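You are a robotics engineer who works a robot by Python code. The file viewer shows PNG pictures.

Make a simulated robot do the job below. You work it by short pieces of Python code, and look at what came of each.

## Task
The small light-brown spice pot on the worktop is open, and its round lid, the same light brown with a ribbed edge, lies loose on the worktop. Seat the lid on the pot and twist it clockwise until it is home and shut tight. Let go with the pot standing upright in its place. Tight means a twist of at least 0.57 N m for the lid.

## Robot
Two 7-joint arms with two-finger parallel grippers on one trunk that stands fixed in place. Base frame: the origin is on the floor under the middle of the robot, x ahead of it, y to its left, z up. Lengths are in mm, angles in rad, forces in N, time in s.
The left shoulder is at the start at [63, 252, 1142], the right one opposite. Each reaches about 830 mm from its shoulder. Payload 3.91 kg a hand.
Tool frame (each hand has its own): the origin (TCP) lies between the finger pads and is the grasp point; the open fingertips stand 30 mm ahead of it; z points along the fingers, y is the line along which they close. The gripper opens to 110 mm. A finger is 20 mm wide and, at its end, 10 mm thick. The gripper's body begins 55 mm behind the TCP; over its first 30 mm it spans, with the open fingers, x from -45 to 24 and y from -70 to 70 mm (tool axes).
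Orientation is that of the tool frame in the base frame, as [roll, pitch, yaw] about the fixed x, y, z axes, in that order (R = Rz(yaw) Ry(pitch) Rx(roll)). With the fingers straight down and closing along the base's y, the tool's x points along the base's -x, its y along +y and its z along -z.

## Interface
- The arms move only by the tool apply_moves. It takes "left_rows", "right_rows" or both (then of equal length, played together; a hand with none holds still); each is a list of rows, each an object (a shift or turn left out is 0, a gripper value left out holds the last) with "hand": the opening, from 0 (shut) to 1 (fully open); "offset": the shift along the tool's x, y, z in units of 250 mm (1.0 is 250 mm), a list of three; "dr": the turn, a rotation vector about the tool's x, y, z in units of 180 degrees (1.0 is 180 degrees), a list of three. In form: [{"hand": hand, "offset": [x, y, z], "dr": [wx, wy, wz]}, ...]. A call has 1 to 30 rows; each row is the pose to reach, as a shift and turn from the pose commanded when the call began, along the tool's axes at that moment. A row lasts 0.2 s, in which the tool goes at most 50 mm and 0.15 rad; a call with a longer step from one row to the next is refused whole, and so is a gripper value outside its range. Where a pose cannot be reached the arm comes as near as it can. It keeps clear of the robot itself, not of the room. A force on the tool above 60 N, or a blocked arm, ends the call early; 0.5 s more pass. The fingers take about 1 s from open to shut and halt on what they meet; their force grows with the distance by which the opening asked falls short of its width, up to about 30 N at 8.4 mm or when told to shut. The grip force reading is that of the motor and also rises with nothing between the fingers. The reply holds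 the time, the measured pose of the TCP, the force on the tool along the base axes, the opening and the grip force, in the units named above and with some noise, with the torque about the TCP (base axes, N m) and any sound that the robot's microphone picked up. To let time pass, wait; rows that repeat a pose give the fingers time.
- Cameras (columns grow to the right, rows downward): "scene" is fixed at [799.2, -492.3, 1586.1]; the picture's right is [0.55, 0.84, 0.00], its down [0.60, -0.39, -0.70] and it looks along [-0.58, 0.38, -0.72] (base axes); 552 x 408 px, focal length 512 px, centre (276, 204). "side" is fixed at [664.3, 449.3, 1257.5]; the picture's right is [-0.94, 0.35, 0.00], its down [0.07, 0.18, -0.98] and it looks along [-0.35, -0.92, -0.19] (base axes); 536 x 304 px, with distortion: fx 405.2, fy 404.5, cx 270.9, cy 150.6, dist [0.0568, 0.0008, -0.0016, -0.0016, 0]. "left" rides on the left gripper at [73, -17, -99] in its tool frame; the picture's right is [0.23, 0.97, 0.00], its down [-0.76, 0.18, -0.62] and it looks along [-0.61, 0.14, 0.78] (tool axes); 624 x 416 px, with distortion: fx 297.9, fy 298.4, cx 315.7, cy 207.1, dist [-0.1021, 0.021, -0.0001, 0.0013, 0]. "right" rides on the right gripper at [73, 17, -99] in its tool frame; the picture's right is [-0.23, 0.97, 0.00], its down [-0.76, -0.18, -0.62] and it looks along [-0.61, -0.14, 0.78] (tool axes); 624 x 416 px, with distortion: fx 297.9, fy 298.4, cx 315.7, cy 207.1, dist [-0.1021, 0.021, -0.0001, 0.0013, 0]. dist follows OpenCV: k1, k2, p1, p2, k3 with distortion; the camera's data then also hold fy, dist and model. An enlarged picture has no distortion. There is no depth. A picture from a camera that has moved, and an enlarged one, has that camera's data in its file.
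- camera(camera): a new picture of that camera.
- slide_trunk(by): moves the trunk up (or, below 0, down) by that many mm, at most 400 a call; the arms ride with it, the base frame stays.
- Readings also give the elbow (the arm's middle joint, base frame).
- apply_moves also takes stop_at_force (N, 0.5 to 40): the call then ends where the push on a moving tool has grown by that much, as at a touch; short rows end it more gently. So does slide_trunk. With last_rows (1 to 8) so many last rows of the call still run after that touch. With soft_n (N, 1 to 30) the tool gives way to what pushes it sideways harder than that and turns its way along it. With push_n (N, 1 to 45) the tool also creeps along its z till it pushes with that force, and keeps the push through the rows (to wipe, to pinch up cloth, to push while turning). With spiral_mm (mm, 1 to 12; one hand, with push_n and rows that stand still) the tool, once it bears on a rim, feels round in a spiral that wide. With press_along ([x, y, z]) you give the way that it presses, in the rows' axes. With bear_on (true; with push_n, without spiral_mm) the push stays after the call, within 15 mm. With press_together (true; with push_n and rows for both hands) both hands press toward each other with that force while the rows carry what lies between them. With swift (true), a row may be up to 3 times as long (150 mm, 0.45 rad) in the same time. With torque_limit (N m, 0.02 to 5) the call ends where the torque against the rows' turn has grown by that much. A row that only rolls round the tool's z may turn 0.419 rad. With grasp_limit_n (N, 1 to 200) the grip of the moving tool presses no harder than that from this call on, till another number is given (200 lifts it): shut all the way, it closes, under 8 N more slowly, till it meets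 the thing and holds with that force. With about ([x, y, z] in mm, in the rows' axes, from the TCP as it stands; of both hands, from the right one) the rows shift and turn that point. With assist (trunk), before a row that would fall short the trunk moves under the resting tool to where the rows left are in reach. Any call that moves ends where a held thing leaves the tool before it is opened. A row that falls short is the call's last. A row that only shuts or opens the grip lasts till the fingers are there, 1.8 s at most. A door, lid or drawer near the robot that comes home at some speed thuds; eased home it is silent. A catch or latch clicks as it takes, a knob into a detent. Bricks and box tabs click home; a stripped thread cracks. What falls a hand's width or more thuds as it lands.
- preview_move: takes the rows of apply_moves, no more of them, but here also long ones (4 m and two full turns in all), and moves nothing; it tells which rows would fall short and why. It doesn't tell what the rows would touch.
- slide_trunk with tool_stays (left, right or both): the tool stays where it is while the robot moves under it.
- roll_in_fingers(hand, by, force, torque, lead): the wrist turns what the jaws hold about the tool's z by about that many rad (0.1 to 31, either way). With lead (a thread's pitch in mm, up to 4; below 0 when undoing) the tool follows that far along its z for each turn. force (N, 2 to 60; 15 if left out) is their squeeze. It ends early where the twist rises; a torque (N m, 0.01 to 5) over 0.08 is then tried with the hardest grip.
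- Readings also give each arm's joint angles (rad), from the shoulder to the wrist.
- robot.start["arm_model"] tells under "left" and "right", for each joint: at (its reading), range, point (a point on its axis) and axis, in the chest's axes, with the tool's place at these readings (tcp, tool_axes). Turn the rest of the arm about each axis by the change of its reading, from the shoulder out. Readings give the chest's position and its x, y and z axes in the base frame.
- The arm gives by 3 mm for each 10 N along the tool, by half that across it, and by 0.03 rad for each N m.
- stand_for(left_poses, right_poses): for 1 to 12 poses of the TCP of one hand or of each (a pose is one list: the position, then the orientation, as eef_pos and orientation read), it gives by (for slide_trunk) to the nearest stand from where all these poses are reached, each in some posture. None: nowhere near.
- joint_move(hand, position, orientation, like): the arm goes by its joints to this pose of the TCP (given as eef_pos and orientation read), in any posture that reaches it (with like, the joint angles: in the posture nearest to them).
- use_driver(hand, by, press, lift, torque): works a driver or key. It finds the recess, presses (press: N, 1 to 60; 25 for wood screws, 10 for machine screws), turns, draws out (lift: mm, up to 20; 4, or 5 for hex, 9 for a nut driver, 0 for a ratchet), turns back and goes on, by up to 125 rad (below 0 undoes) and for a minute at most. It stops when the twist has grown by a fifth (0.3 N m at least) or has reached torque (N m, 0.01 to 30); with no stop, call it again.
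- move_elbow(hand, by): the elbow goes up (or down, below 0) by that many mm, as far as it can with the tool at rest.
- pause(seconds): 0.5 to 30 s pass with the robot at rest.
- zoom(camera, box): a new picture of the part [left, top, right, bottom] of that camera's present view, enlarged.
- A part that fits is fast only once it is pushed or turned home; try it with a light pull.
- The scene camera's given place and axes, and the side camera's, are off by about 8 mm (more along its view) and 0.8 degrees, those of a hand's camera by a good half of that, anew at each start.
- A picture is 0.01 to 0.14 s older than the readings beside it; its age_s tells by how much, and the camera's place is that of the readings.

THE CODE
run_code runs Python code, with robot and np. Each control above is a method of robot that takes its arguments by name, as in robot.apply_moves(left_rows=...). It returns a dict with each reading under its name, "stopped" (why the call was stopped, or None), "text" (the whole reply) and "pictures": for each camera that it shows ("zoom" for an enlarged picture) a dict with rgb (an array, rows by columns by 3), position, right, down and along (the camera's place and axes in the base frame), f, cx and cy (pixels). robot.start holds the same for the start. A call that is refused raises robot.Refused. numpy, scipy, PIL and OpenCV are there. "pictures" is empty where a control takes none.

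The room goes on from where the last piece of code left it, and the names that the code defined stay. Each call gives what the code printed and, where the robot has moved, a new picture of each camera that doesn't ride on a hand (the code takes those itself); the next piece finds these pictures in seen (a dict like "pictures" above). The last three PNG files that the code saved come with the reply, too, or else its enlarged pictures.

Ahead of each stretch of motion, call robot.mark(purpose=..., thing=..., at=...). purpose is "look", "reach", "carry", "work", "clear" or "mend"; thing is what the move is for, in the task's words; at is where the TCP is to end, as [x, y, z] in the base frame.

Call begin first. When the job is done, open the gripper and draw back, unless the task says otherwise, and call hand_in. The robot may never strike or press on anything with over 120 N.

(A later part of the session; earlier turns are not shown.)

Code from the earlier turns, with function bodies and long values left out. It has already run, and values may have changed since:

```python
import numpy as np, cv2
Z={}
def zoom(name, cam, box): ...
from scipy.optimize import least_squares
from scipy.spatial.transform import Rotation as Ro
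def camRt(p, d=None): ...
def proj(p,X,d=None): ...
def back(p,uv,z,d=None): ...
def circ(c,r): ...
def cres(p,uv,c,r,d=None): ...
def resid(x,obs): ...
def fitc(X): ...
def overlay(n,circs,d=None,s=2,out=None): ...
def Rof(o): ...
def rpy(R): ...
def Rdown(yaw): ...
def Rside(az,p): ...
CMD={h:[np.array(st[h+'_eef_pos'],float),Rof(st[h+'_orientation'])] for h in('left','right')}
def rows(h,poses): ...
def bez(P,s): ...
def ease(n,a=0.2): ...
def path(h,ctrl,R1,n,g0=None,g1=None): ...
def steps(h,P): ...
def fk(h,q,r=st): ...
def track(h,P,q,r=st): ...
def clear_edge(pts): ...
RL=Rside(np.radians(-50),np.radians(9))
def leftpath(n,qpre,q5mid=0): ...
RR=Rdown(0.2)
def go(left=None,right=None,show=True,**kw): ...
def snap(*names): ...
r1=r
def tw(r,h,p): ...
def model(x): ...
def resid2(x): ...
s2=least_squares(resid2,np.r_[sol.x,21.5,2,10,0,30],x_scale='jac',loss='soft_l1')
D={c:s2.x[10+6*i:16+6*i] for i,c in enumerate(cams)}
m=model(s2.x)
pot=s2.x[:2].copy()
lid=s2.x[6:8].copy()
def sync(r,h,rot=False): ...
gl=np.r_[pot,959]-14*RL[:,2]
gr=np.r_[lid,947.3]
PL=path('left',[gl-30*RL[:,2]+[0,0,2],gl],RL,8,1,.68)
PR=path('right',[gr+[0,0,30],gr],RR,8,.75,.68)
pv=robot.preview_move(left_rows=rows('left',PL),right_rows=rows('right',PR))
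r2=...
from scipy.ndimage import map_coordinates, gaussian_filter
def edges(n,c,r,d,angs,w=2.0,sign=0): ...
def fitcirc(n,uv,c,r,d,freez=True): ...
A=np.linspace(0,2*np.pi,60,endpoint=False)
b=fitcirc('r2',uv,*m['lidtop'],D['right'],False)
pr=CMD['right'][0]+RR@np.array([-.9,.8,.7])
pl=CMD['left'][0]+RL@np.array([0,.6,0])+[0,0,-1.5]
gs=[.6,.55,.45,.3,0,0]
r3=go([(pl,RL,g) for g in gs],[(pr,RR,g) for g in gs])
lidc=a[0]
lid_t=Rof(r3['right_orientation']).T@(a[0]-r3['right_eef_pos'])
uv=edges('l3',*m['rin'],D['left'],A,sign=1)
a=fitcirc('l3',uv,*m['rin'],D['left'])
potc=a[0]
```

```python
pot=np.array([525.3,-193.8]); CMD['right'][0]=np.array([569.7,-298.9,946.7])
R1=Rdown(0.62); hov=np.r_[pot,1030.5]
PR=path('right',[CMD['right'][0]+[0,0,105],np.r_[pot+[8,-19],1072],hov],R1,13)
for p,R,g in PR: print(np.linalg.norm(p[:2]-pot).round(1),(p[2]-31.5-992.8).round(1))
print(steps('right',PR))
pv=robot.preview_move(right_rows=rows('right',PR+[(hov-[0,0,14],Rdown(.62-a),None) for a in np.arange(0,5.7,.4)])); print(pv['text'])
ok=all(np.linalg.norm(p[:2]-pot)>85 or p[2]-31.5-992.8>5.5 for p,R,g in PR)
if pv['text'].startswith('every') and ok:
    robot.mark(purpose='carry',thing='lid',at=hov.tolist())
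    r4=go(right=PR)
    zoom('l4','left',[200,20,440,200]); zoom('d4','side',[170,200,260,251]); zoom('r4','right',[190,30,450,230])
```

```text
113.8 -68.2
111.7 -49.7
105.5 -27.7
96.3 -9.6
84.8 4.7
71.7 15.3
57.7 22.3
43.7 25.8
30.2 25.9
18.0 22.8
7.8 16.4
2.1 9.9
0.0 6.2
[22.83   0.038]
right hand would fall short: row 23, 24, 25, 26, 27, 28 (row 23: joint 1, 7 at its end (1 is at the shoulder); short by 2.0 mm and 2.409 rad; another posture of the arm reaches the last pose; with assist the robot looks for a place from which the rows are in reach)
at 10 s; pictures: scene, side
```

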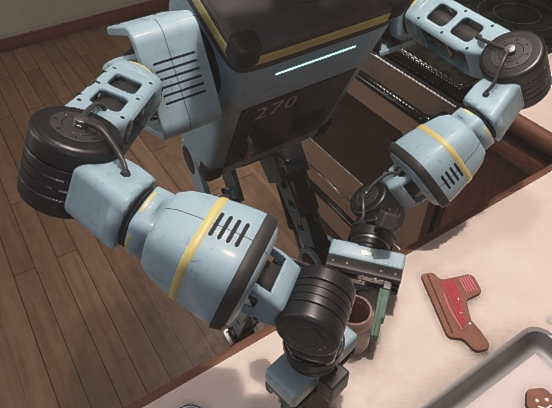

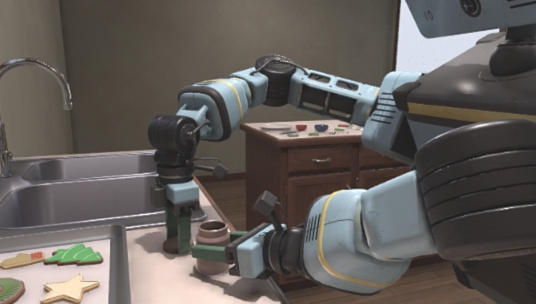

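```python
p0=CMD['right'][0]
PR=path('right',[p0+[0,0,70],p0+[-6,14,112],np.r_[pot+[5,-12],1060],hov],R1,13)
for p,R,g in PR: print(np.linalg.norm(p[:2]-pot).round(1),(p[2]-31.5-992.8).round(1))
print(steps('right',PR))
rw=rows('right',PR); off=rows('right',[(hov-[0,0,16],R1,None)])[0]['offset']
pv=robot.preview_move(right_rows=rw+[{'offset':off,'dr':[0,0,(a-.42)/np.pi]} for a in np.arange(0,5.7,.4)]); print(pv['text'])
ok=all(np.linalg.norm(p[:2]-pot)>85 or p[2]-31.5-992.8>5.5 for p,R,g in PR)
if pv['text'].startswith('every') and ok:
    robot.mark(purpose='carry',thing='lid',at=hov.tolist())
    r4=go(right=PR)
    zoom('l4','left',[200,20,440,200]); zoom('d4','side',[170,200,260,251]); zoom('r4','right',[190,30,450,230])
```

```text
114.0 -69.2
113.1 -52.3
109.8 -31.7
103.7 -14.1
94.6 0.2
82.8 11.2
68.6 18.9
52.9 23.1
36.7 24.0
21.3 21.5
8.5 15.8
2.0 9.7
0.0 6.2
[20.897  0.038]
every row is in reach
None
clock: 13.0
left_eef_pos: [515.4, -182.5, 959.9]
left_orientation: [-3.111, -1.416, -0.907]
left_ft_force: [-0.4, -0.4, 0.0]
left_wrist_torque: [-0.01, 0.0, 0.01]
left_width: 56.2
left_finger_force: 29.0
left_joint angles: [2.119, -0.016, -2.14, 1.7, -0.307, -0.853, -0.935]
left_elbow: [397.3, 220.9, 1157.6]
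right_eef_pos: [525.7, -192.5, 1030.9]
right_orientation: [3.141, 0.003, -2.523]
right_ft_force: [-0.4, 0.7, -0.1]
right_wrist_torque: [-0.01, -0.02, 0.01]
right_width: 56.0
right_finger_force: 29.5
right_joint angles: [-0.681, 2.51, 1.197, 1.677, -1.237, 1.433, -2.801]
right_elbow: [325.5, -427.6, 1252.2]
right joints allow a turn about the tool's z of: [5.76, -0.175]
trunk travel left (down, up): [-405.0, 109.0]
chest position: [44.7, 0.9, 1151.1]
chest axes: [[0.8968, 0.0, -0.4423], [0.0, 1.0, -0.0001], [0.4423, 0.0001, 0.8968]]
l4 2.17 times; it has an f, cx and cy of its own (414, 624, 3) 646.8 302.6 429.2
d4 5.99 times; it has an f, cx and cy of its own (306, 536, 3) 2427.5 601.0 -295.1
r4 1.97 times; it has an f, cx and cy of its own (414, 624, 3) 586.4 303.5 367.9
at 13 s; pictures: scene, side, l4.png, d4.png, r4.png
```

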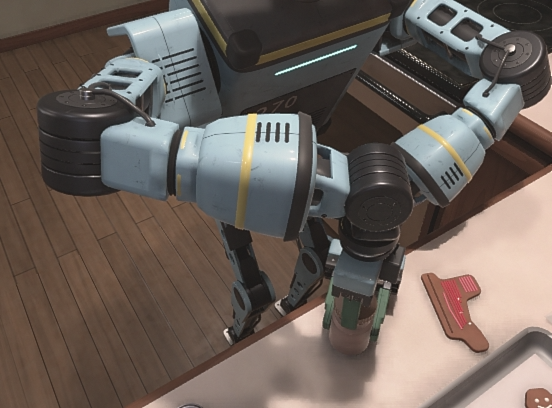

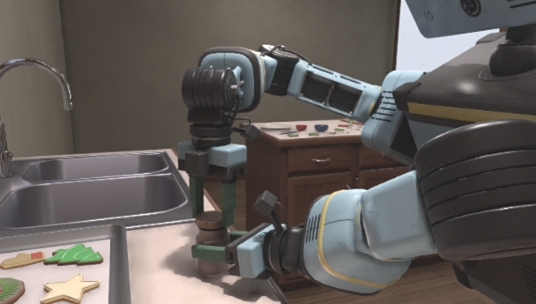

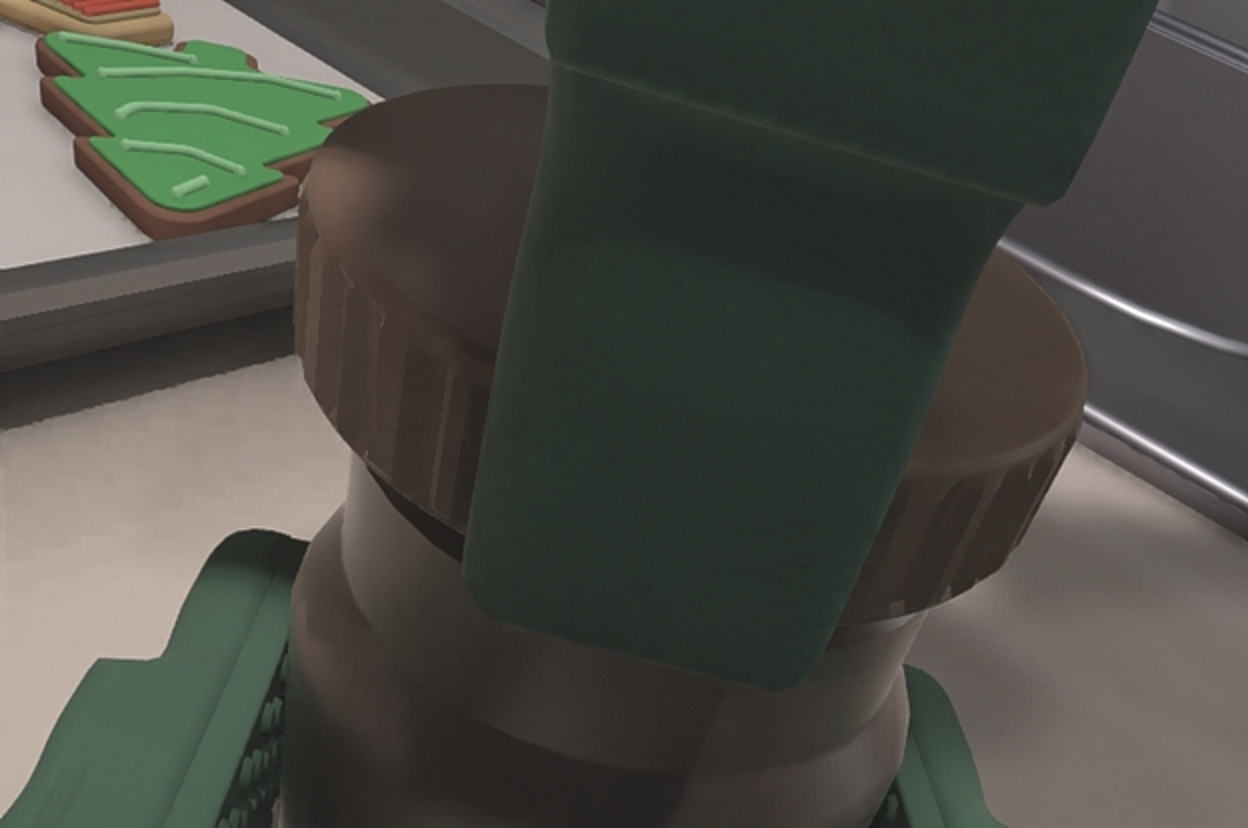

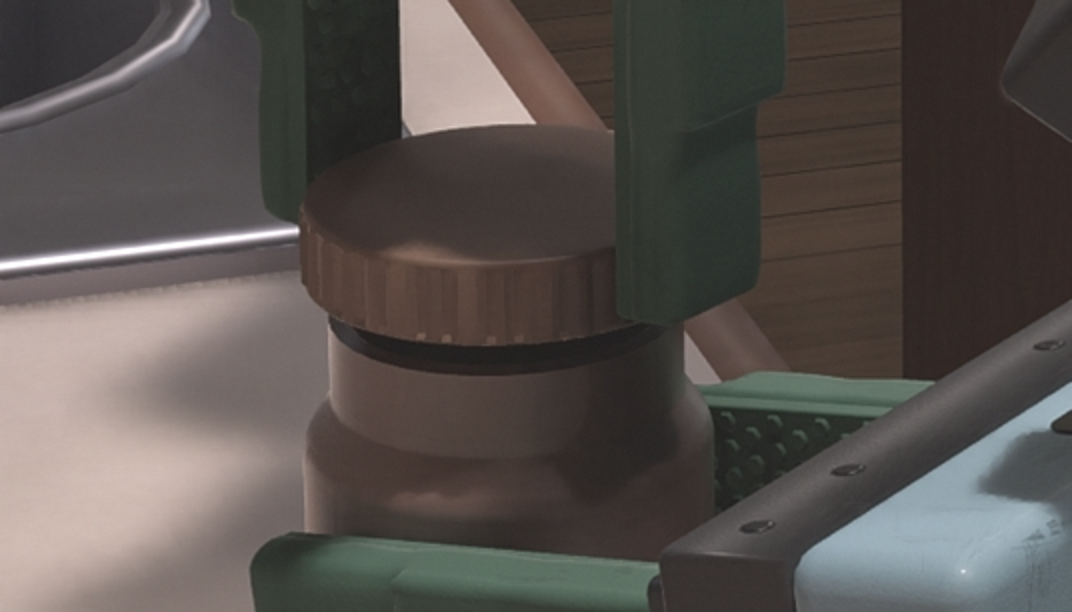

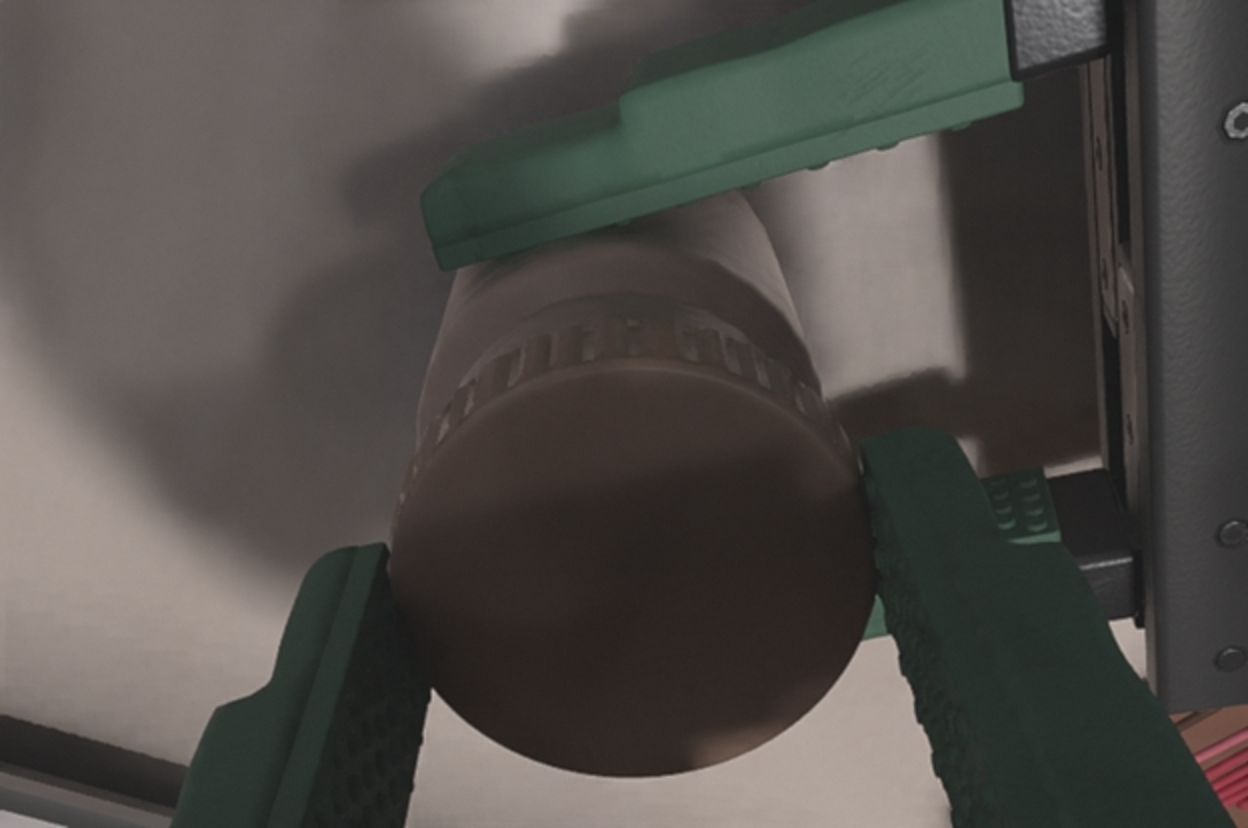

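```python
print(Z['l3']['position'],Z['l4']['position'])
for k in('position','right','down','along'): Z['l4'][k]=Z['l3'][k]
top=np.array([(312,160),(350,115),(420,91),(500,84),(545,86),(1000,252),(1045,295),(1075,340),(1086,385)])/2
bot=np.array([(303,375),(332,420),(370,462),(420,503),(465,532),(845,622),(900,617),(950,600),(1000,570)])/2
f=lambda x: np.r_[cres(Z['l4'],top,(x[0],x[1],x[2]+10.5),28.35,D['left']),cres(Z['l4'],bot,x[:3],28.6,D['left'])]
s=least_squares(f,[526,-193,999]); print(s.x,s.fun,'pot',potc,'diff',s.x-potc); lb=s.x
overlay('l4',[(lb,28.6),(lb+[0,0,10.5],28.35),(potc-[0,0,.4],24.87),(potc-[0,0,12],24.87)],D['left'])
rim=np.array([(335,336),(370,357),(430,372),(500,376),(560,371),(620,356),(665,331)])/2
topd=np.array([(303,195),(330,167),(400,138),(470,127),(530,124),(610,131)])/2
botd=np.array([(305,288),(335,316),(400,338),(480,346),(560,341),(615,329)])/2
def sil(c,r): 
    u=proj(Z['d4'],circ(c,r),D['side'])[:,0]*2; return u.min(),u.max()
sp=least_squares(lambda x: np.r_[cres(Z['d4'],rim,(x[0],x[1],992.4),24.87,D['side']),(np.array(sil((x[0],x[1],987),24.87))-[329,684])/2],[525,-194]); print(sp.x,sp.fun)
dz=lb[2]-potc[2]
sl=least_squares(lambda x: np.r_[cres(Z['d4'],topd,(x[0],x[1],992.8+dz+10.5),28.35,D['side']),cres(Z['d4'],botd,(x[0],x[1],992.8+dz),28.6,D['side'])],[525,-194]); print(sl.x,sl.fun,'diff',sl.x-sp.x)
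```

```text
[ 475.5 -106.  1047.9] [ 475.5 -105.9 1047.9]
[ 525.679 -191.561  999.576] [ 1.157 -1.078 -1.768 -2.235 -2.099  0.321  1.38   2.407  2.106  0.549  1.878  1.257  0.158 -0.711 -1.077 -2.14  -1.124 -1.592] pot [ 526.239 -193.431  992.412] diff [-0.56   1.869  7.164]
[ 525.87  -194.273] [ 0.014  0.409  0.063 -0.308 -0.564 -0.308  0.746 -0.525  0.435]
[ 526.16  -190.531] [-0.189 -0.359 -1.327 -0.935 -0.932 -0.417  0.593  0.113 -0.807 -1.268 -1.166 -0.379] diff [0.291 3.743]
at 13 s; pictures: l4_o.png
```

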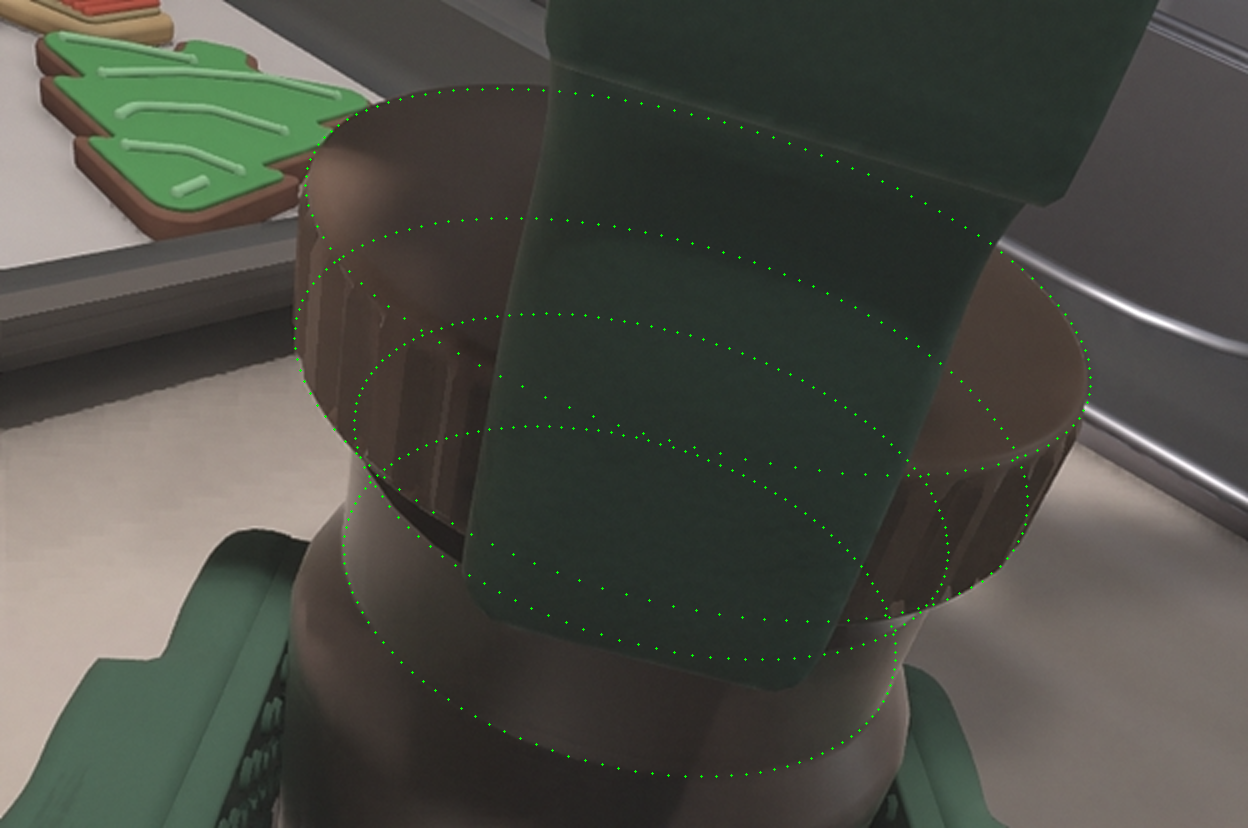

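```python
CMD['right'][0]=np.array([525.6,-192.5,1030.8]); axis=np.array([525.8,-193.8])
robot.mark(purpose='carry',thing='lid',at=[525.8,-193.8,1018.])
PR=[(np.r_[axis,1030.8-d],R1,None) for d in (3,5.5,7.5,9.3,11,12.5,14,15.5,17)]
r5=go(right=PR,stop_at_force=4)
zoom('l5','left',[200,20,440,200]); zoom('d5','side',[170,200,260,251]); zoom('s5','scene',[305,280,397,360])
```

```text
stopped in row 8 (right hand): the force on the tool changed by as much as was asked; the commanded pose now lies on the row's line, as far along as the tool got
clock: 15.2
left_eef_pos: [515.7, -182.8, 959.8]
left_orientation: [-3.112, -1.419, -0.905]
left_ft_force: [-0.7, 0.2, 0.0]
left_wrist_torque: [-0.03, -0.02, -0.02]
left_width: 56.1
left_finger_force: 29.0
left_joint angles: [2.117, -0.016, -2.14, 1.696, -0.309, -0.853, -0.934]
left_elbow: [397.3, 220.9, 1157.6]
right_eef_pos: [526.2, -194.0, 1018.8]
right_orientation: [-3.141, 0.005, -2.525]
right_ft_force: [-0.8, -0.1, 0.5]
right_wrist_torque: [0.02, 0.0, -0.02]
right_width: 56.0
right_finger_force: 29.5
right_joint angles: [-0.693, 2.506, 1.183, 1.682, -1.25, 1.41, -2.801]
right_elbow: [324.2, -426.7, 1249.1]
right joints allow a turn about the tool's z of: [5.76, -0.175]
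trunk travel left (down, up): [-406.0, 109.0]
chest position: [44.6, 0.8, 1151.1]
chest axes: [[0.8969, 0.0, -0.4423], [0.0, 1.0, 0.0], [0.4423, 0.0, 0.8969]]
stopped in row 8 (right hand): the force on the tool changed by as much as was asked; the commanded pose now lies on the row's line, as far along as the tool got
l5 2.17 times; it has an f, cx and cy of its own (414, 624, 3) 646.8 302.6 429.2
d5 5.99 times; it has an f, cx and cy of its own (306, 536, 3) 2427.5 601.0 -295.1
s5 5.10 times; it has an f, cx and cy of its own (408, 552, 3) 2612.7 -106.5 -387.6
at 15 s; pictures: scene, side, l5.png, d5.png, s5.png
```

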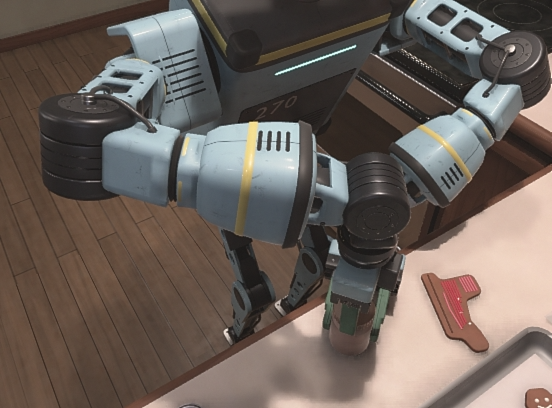

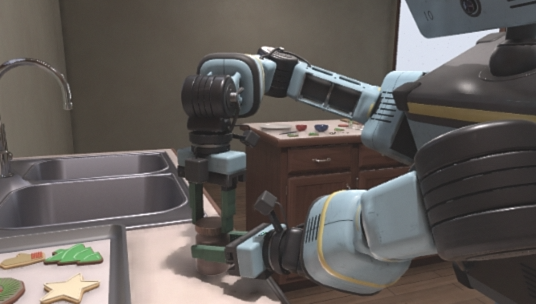

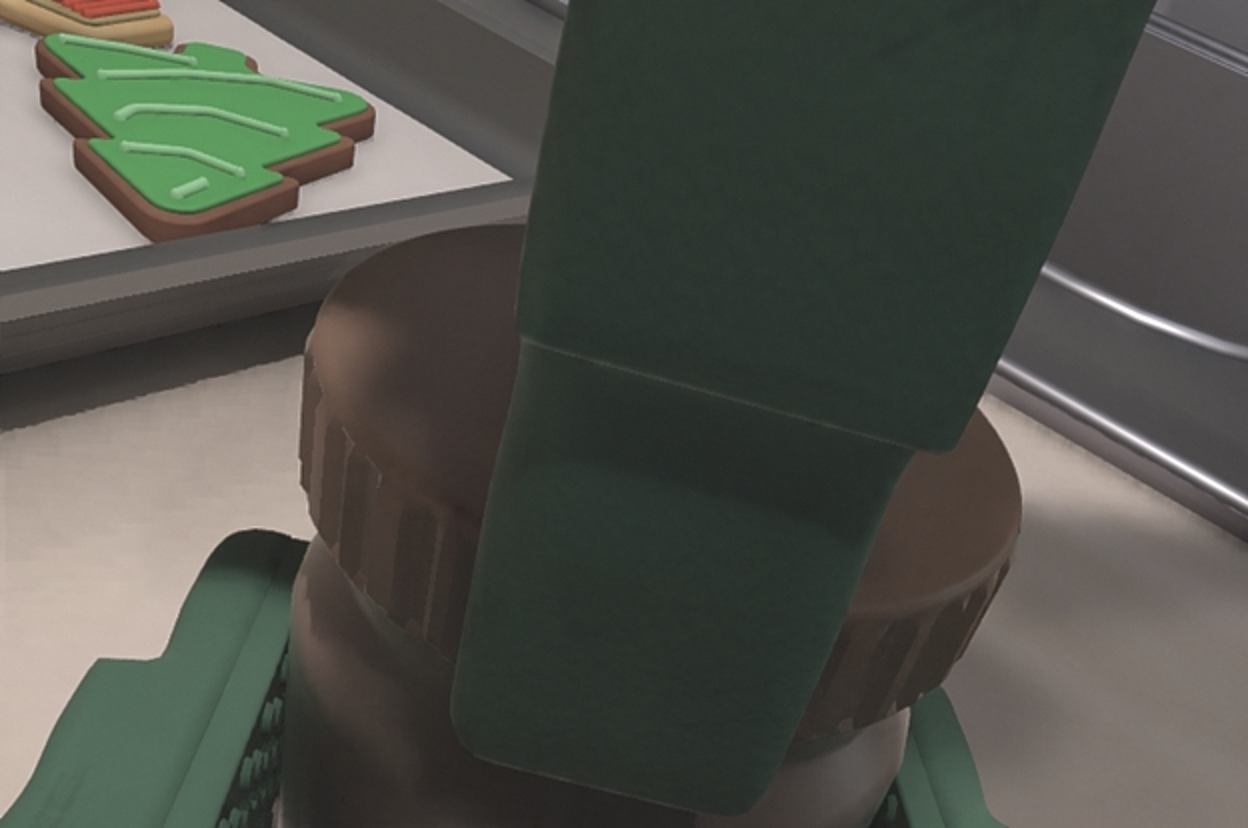

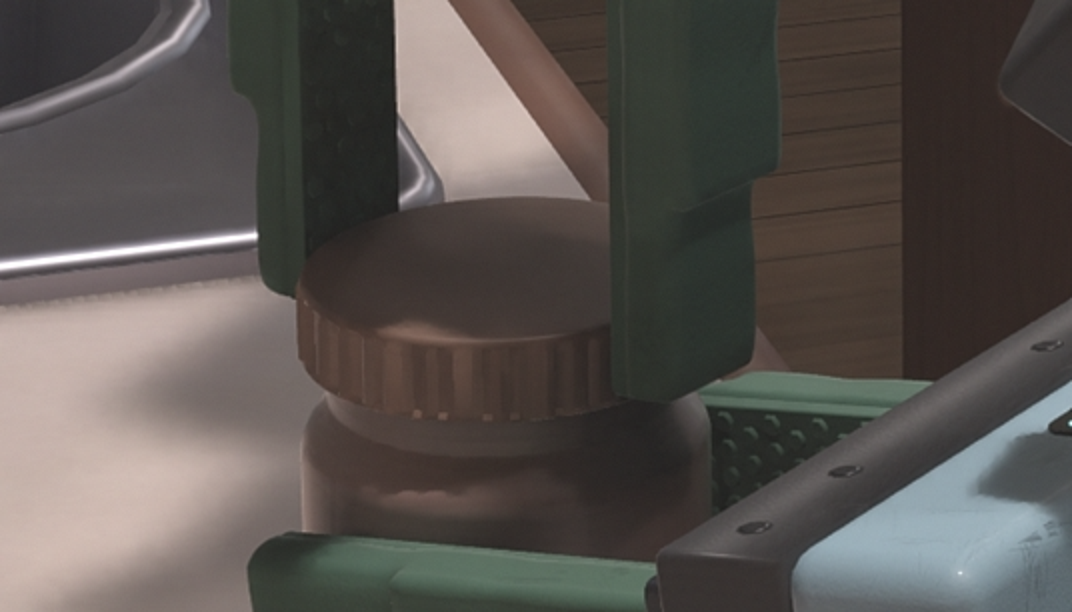

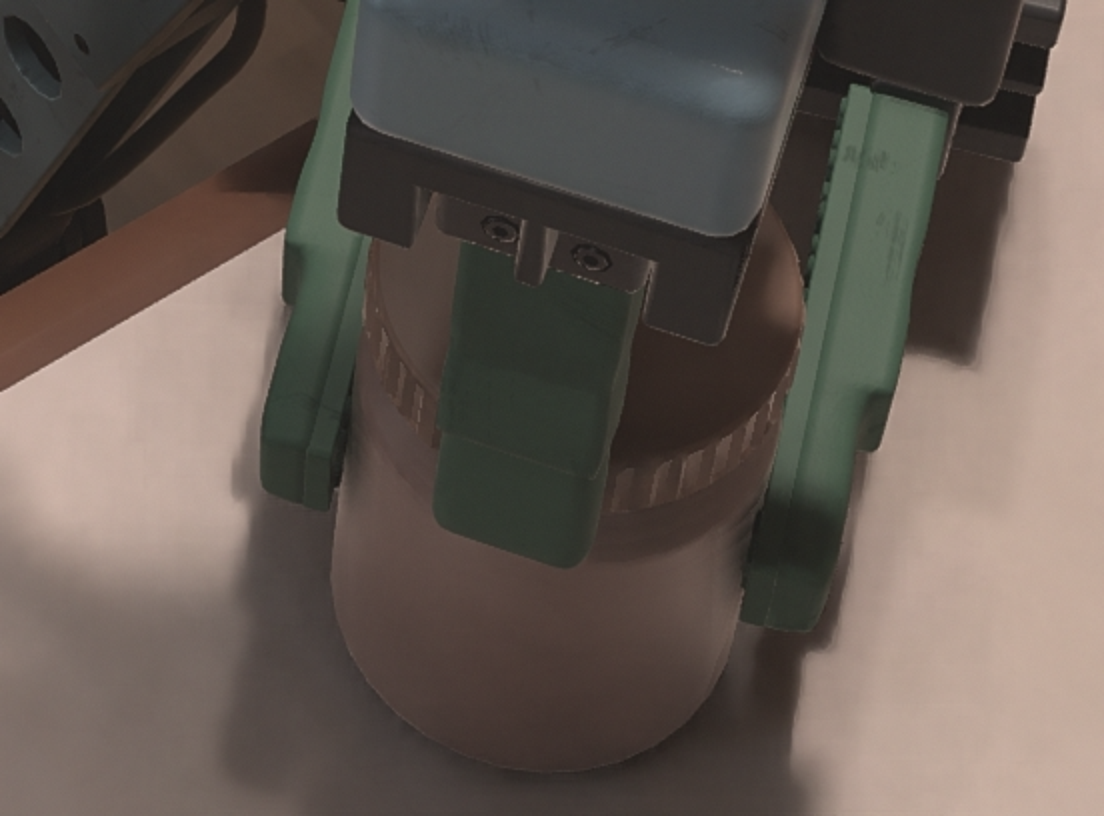

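```python
inc=[.1,.2]+[.25]*10+[.22,.2,.18,.16,.14,.13,.12,.11,.1,.09,.08,.08,.07,.07,.06,.06,.06,.06]
ang=np.cumsum(inc); print(len(inc),ang[-1])
robot.mark(purpose='work',thing='lid',at=[525.8,-193.8,1016.])
r6=robot.apply_moves(right_rows=[{'dr':[0,0,float(a/np.pi)]} for a in ang],push_n=5,torque_limit=0.2); print(r6['text'])
zoom('l6','left',[200,20,440,200]); zoom('d6','side',[170,200,260,251])
```

```text
30 4.789999999999999
clock: 20.5
left_eef_pos: [517.4, -183.3, 959.1]
left_orientation: [-3.118, -1.415, -0.896]
left_ft_force: [-0.2, -1.0, 0.0]
left_wrist_torque: [0.0, 0.05, 0.3]
left_width: 56.1
left_finger_force: 29.3
left_joint angles: [2.121, -0.019, -2.14, 1.696, -0.3, -0.855, -0.937]
left_elbow: [398.4, 219.9, 1155.2]
right_eef_pos: [526.2, -194.2, 1016.2]
right_orientation: [3.141, 0.003, -0.565]
right_ft_force: [0.1, 0.6, 0.6]
right_wrist_torque: [-0.04, -0.04, -0.34]
right_width: 56.0
right_finger_force: 29.9
right_joint angles: [-0.545, 2.576, 0.955, 1.681, -1.108, 1.265, 1.457]
right_elbow: [318.6, -408.6, 1285.3]
right joints allow a turn about the tool's z of: [1.396, -4.538]
trunk travel left (down, up): [-406.0, 109.0]
chest position: [44.6, 0.6, 1151.1]
chest axes: [[0.8969, 0.0001, -0.4423], [0.0, 1.0, 0.0002], [0.4423, -0.0001, 0.8969]]
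stopped in row 25 (right hand): the torque grew by the amount asked; the commanded pose is now the measured one
l6 2.17 times; it has an f, cx and cy of its own (414, 624, 3) 646.8 302.6 429.2
d6 5.99 times; it has an f, cx and cy of its own (306, 536, 3) 2427.5 601.0 -295.1
at 21 s; pictures: scene, side, l6.png, d6.png
```

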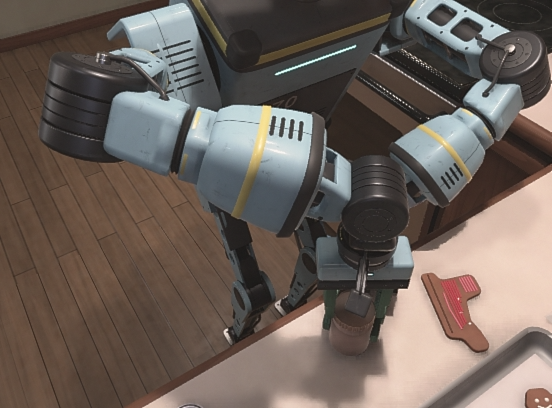

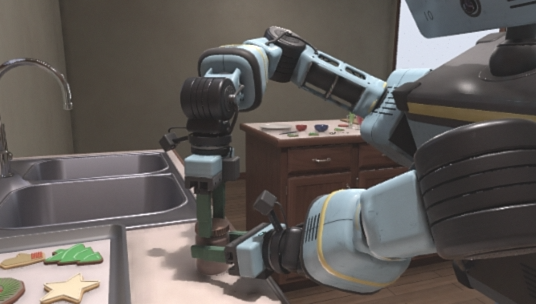

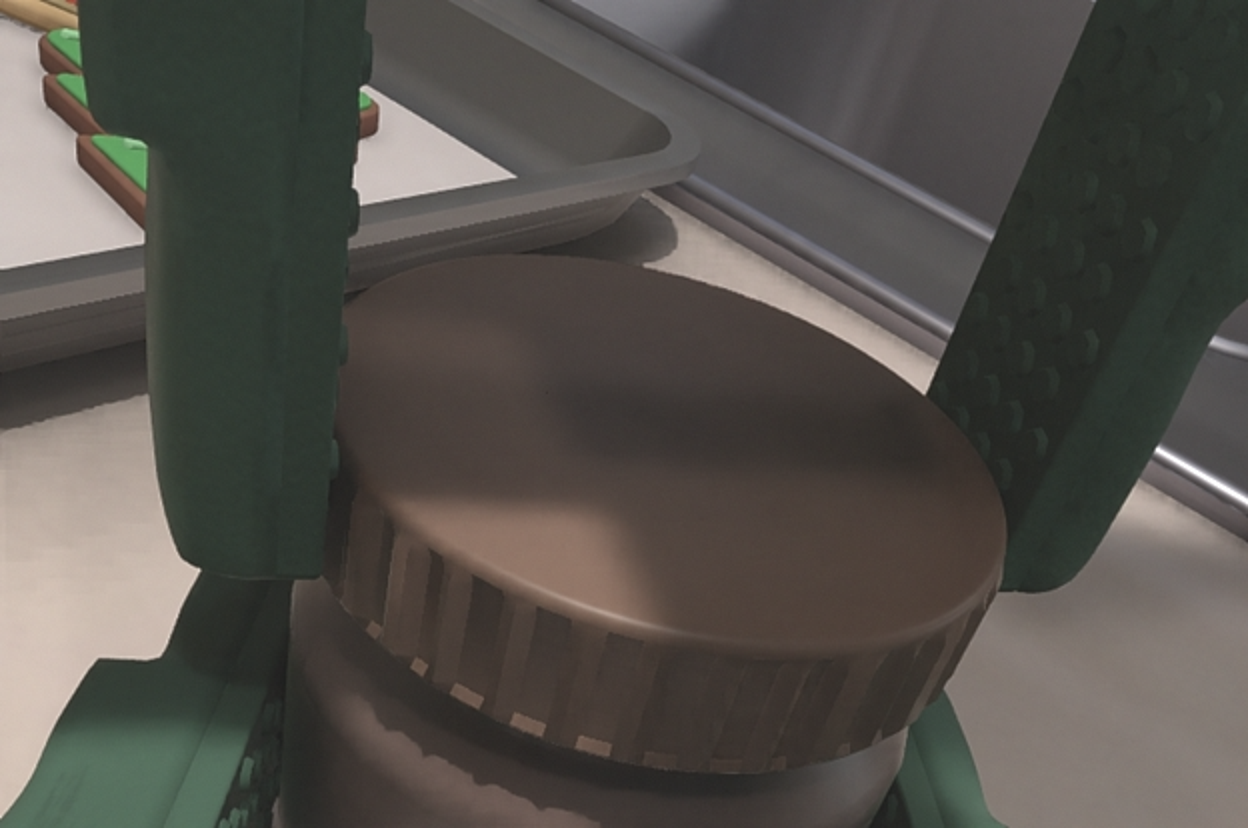

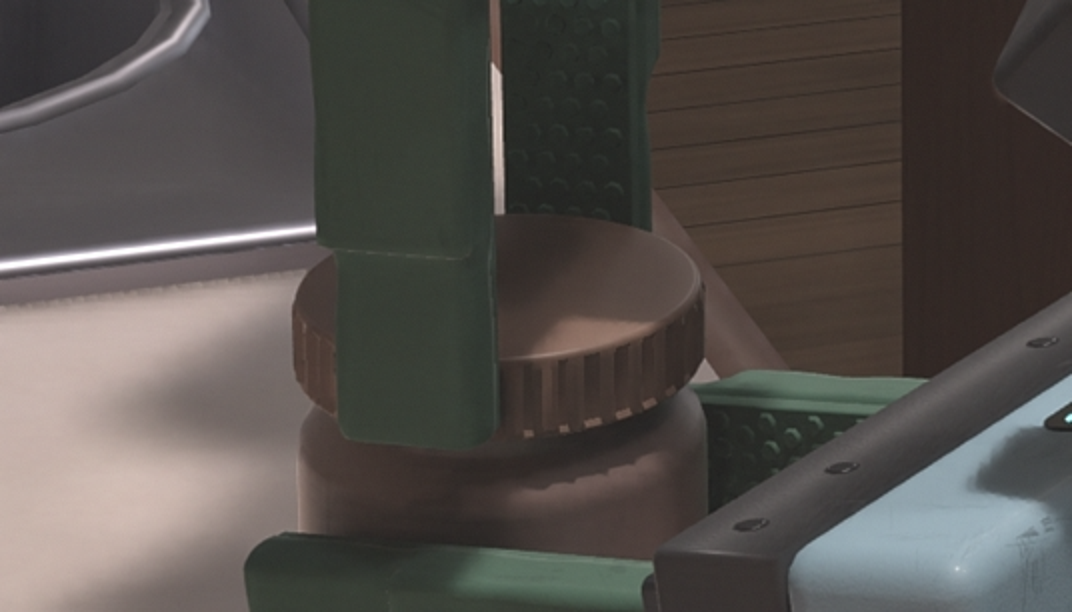

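```python
robot.mark(purpose='work',thing='lid',at=[526.2,-194.2,1016.])
ang=np.arange(1,31)*0.025
r7=robot.apply_moves(right_rows=[{'dr':[0,0,float(a/np.pi)],'offset':[0,0,float(a*0.6/250)]} for a in ang],torque_limit=0.4); print(r7['text'])
zoom('l7','left',[200,20,440,200]); zoom('d7','side',[170,200,260,251])
```

```text
clock: 22.0
left_eef_pos: [517.5, -182.8, 959.0]
left_orientation: [-3.125, -1.418, -0.912]
left_ft_force: [0.2, 0.8, -0.3]
left_wrist_torque: [-0.03, 0.03, -0.04]
left_width: 56.1
left_finger_force: 29.8
left_joint angles: [2.114, -0.009, -2.14, 1.693, -0.33, -0.826, -0.923]
left_elbow: [392.6, 222.9, 1152.9]
right_eef_pos: [526.0, -193.7, 1016.2]
right_orientation: [3.14, 0.0, -0.62]
right_ft_force: [-0.4, 1.2, -0.1]
right_wrist_torque: [0.04, 0.0, 0.08]
right_width: 56.0
right_finger_force: 29.9
right_joint angles: [-0.625, 2.539, 1.07, 1.682, -1.187, 1.34, 1.552]
right_elbow: [323.8, -419.8, 1265.6]
right joints allow a turn about the tool's z of: [1.396, -4.538]
trunk travel left (down, up): [-406.0, 108.0]
chest position: [44.6, -0.6, 1151.4]
chest axes: [[0.8973, 0.0, -0.4414], [0.0, 1.0, 0.0], [0.4414, 0.0, 0.8973]]
stopped in row 4 (right hand): the torque grew by the amount asked; the commanded pose is now the measured one
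l7 2.17 times; it has an f, cx and cy of its own (414, 624, 3) 646.8 302.6 429.2
d7 5.99 times; it has an f, cx and cy of its own (306, 536, 3) 2427.5 601.0 -295.1
at 22 s; pictures: scene, side, l7.png, d7.png
```

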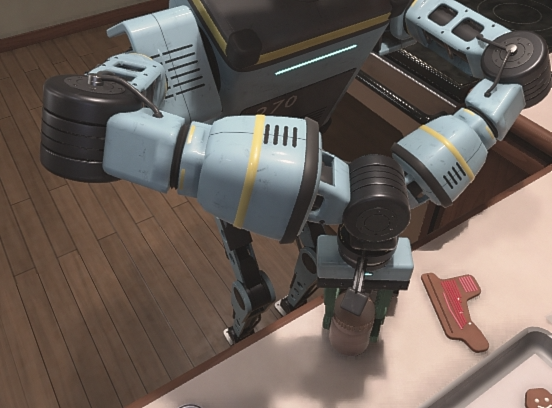

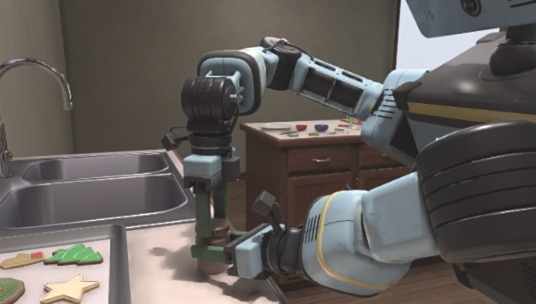

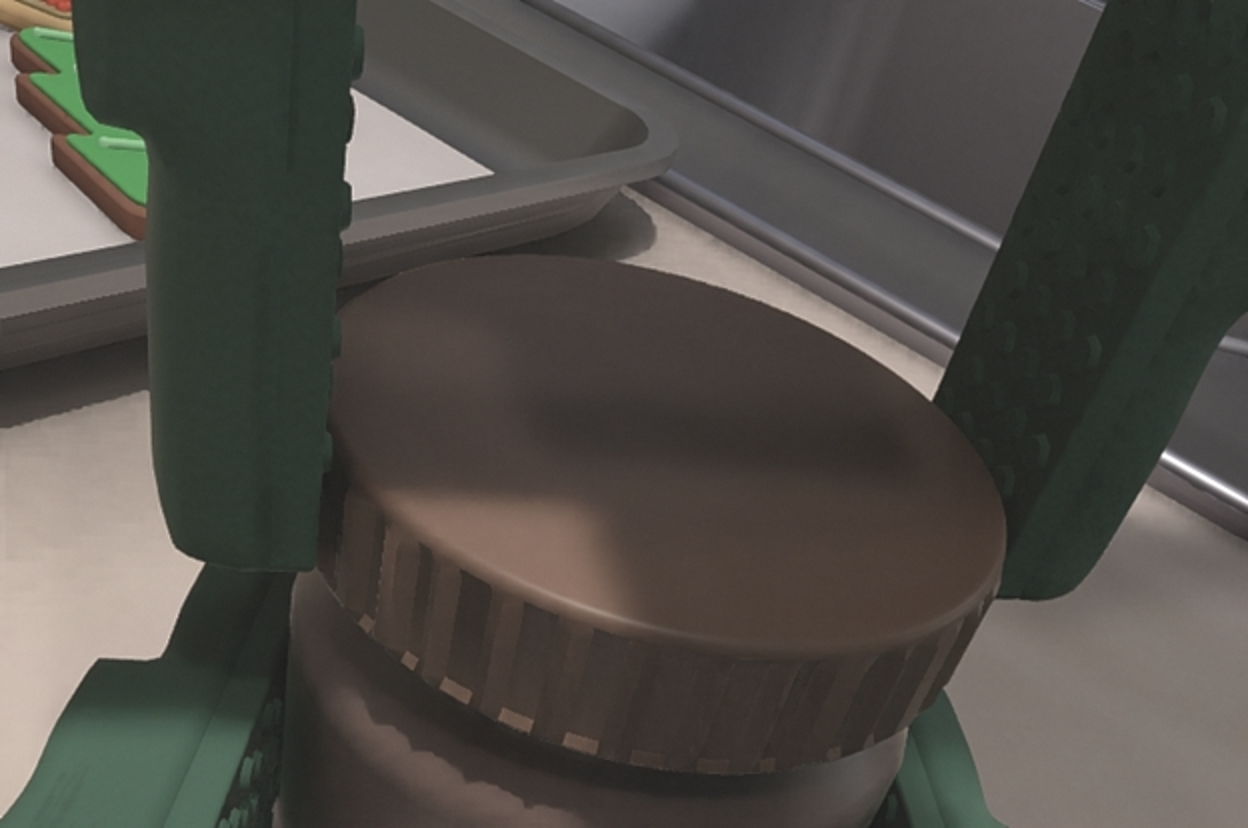

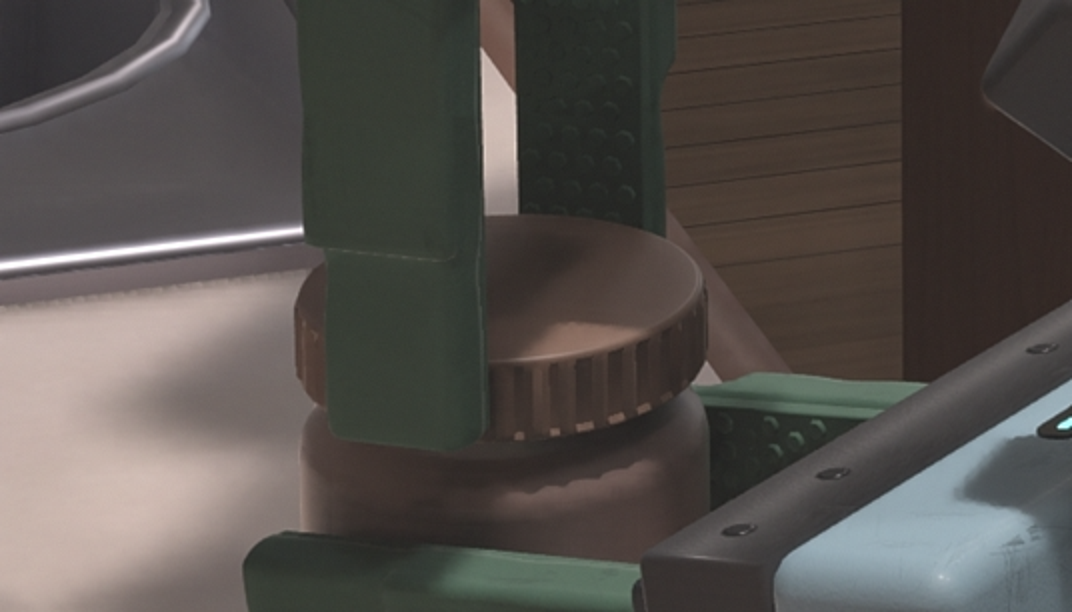

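```python
robot.mark(purpose='work',thing='lid',at=[526.0,-193.8,1016.])
ang=[.014,.028,.04,.05,.058,.058,.058]
r8=robot.apply_moves(right_rows=[{'dr':[0,0,float(a/np.pi)]} for a in ang],torque_limit=0.9); print(r8['text'])
zoom('l8','left',[200,20,440,200])
```

```text
clock: 24.3
left_eef_pos: [517.6, -183.1, 959.1]
left_orientation: [-3.136, -1.416, -0.915]
left_ft_force: [1.4, -0.8, 0.1]
left_mean force: [1.22, -0.49, 0.39]
left_wrist_torque: [0.0, 0.01, -0.49]
left_width: 56.1
left_finger_force: 28.9
left_joint angles: [2.115, -0.003, -2.136, 1.691, -0.344, -0.808, -0.918]
left_elbow: [394.0, 226.7, 1153.5]
right_eef_pos: [526.1, -194.0, 1016.2]
right_orientation: [3.138, -0.001, -0.666]
right_ft_force: [-1.0, 0.9, -0.2]
right_mean force: [-1.66, 0.04, -0.91]
right_wrist_torque: [0.03, 0.05, 0.48]
right_width: 56.0
right_finger_force: 29.4
right_joint angles: [-0.658, 2.524, 1.124, 1.681, -1.218, 1.377, 1.611]
right_elbow: [324.6, -423.7, 1254.1]
right joints allow a turn about the tool's z of: [1.396, -4.538]
trunk travel left (down, up): [-406.0, 108.0]
chest position: [45.0, 0.3, 1151.2]
chest axes: [[0.8968, 0.0, -0.4424], [0.0, 1.0, 0.0], [0.4424, 0.0, 0.8968]]
l8 2.17 times; it has an f, cx and cy of its own (414, 624, 3) 646.8 302.6 429.2
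at 24 s; pictures: scene, side, l8.png
```

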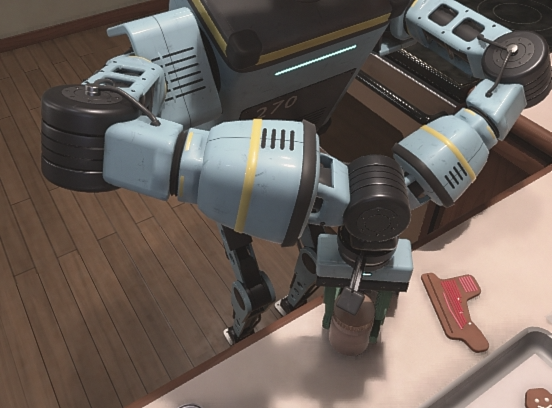

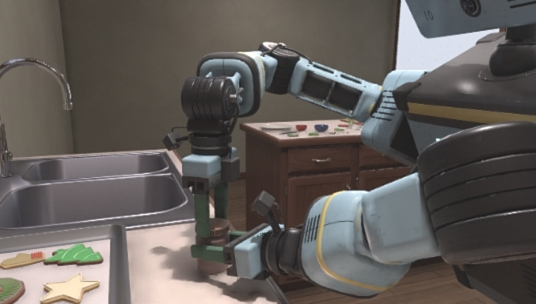

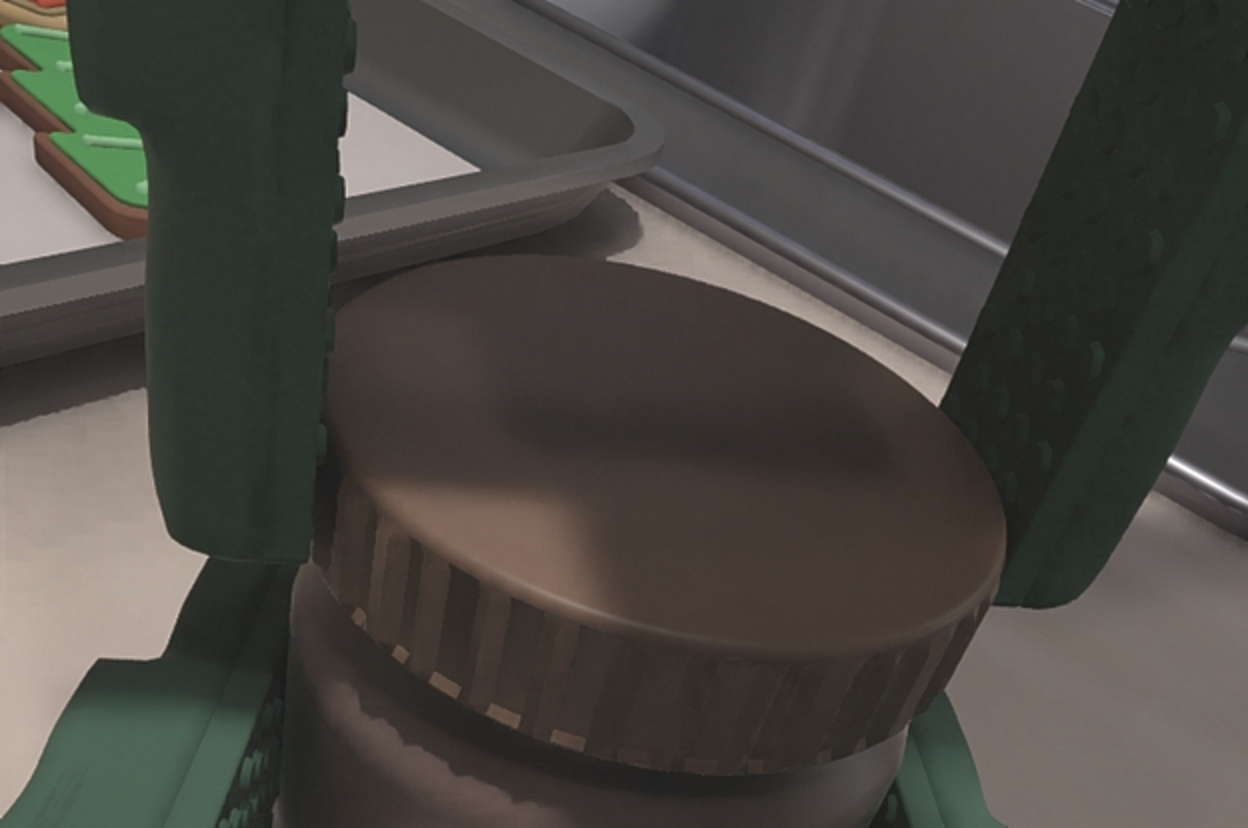

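```python
ang=[.015,.03,.045,.06,.075,.09,.1,.1,.1]
r9=robot.apply_moves(right_rows=[{'dr':[0,0,float(a/np.pi)]} for a in ang],torque_limit=0.45); print(r9['text'])
zoom('l9','left',[200,20,440,200]); zoom('d9','side',[170,200,260,251])
```

```text
clock: 27.0
left_eef_pos: [516.3, -182.8, 960.4]
left_orientation: [-3.132, -1.416, -0.927]
left_ft_force: [-0.8, 0.8, -0.1]
left_mean force: [0.59, 0.8, -0.15]
left_wrist_torque: [-0.02, 0.05, -0.7]
left_width: 56.1
left_finger_force: 28.7
left_joint angles: [2.115, 0.0, -2.136, 1.693, -0.351, -0.803, -0.915]
left_elbow: [395.0, 226.5, 1154.3]
right_eef_pos: [525.3, -193.6, 1016.5]
right_orientation: [3.14, 0.0, -0.777]
right_ft_force: [0.2, -0.7, 0.2]
right_mean force: [0.31, -0.4, 0.12]
right_wrist_torque: [0.02, -0.01, 0.69]
right_width: 56.0
right_finger_force: 29.8
right_joint angles: [-0.646, 2.527, 1.107, 1.686, -1.21, 1.363, 1.719]
right_elbow: [323.0, -424.5, 1259.0]
right joints allow a turn about the tool's z of: [1.222, -4.712]
trunk travel left (down, up): [-406.0, 108.0]
chest position: [45.0, 0.3, 1151.2]
chest axes: [[0.8968, 0.0, -0.4424], [0.0, 1.0, 0.0], [0.4424, 0.0, 0.8968]]
l9 2.17 times; it has an f, cx and cy of its own (414, 624, 3) 646.8 302.6 429.2
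d9 5.99 times; it has an f, cx and cy of its own (306, 536, 3) 2427.5 601.0 -295.1
at 27 s; pictures: scene, side, l9.png, d9.png
```

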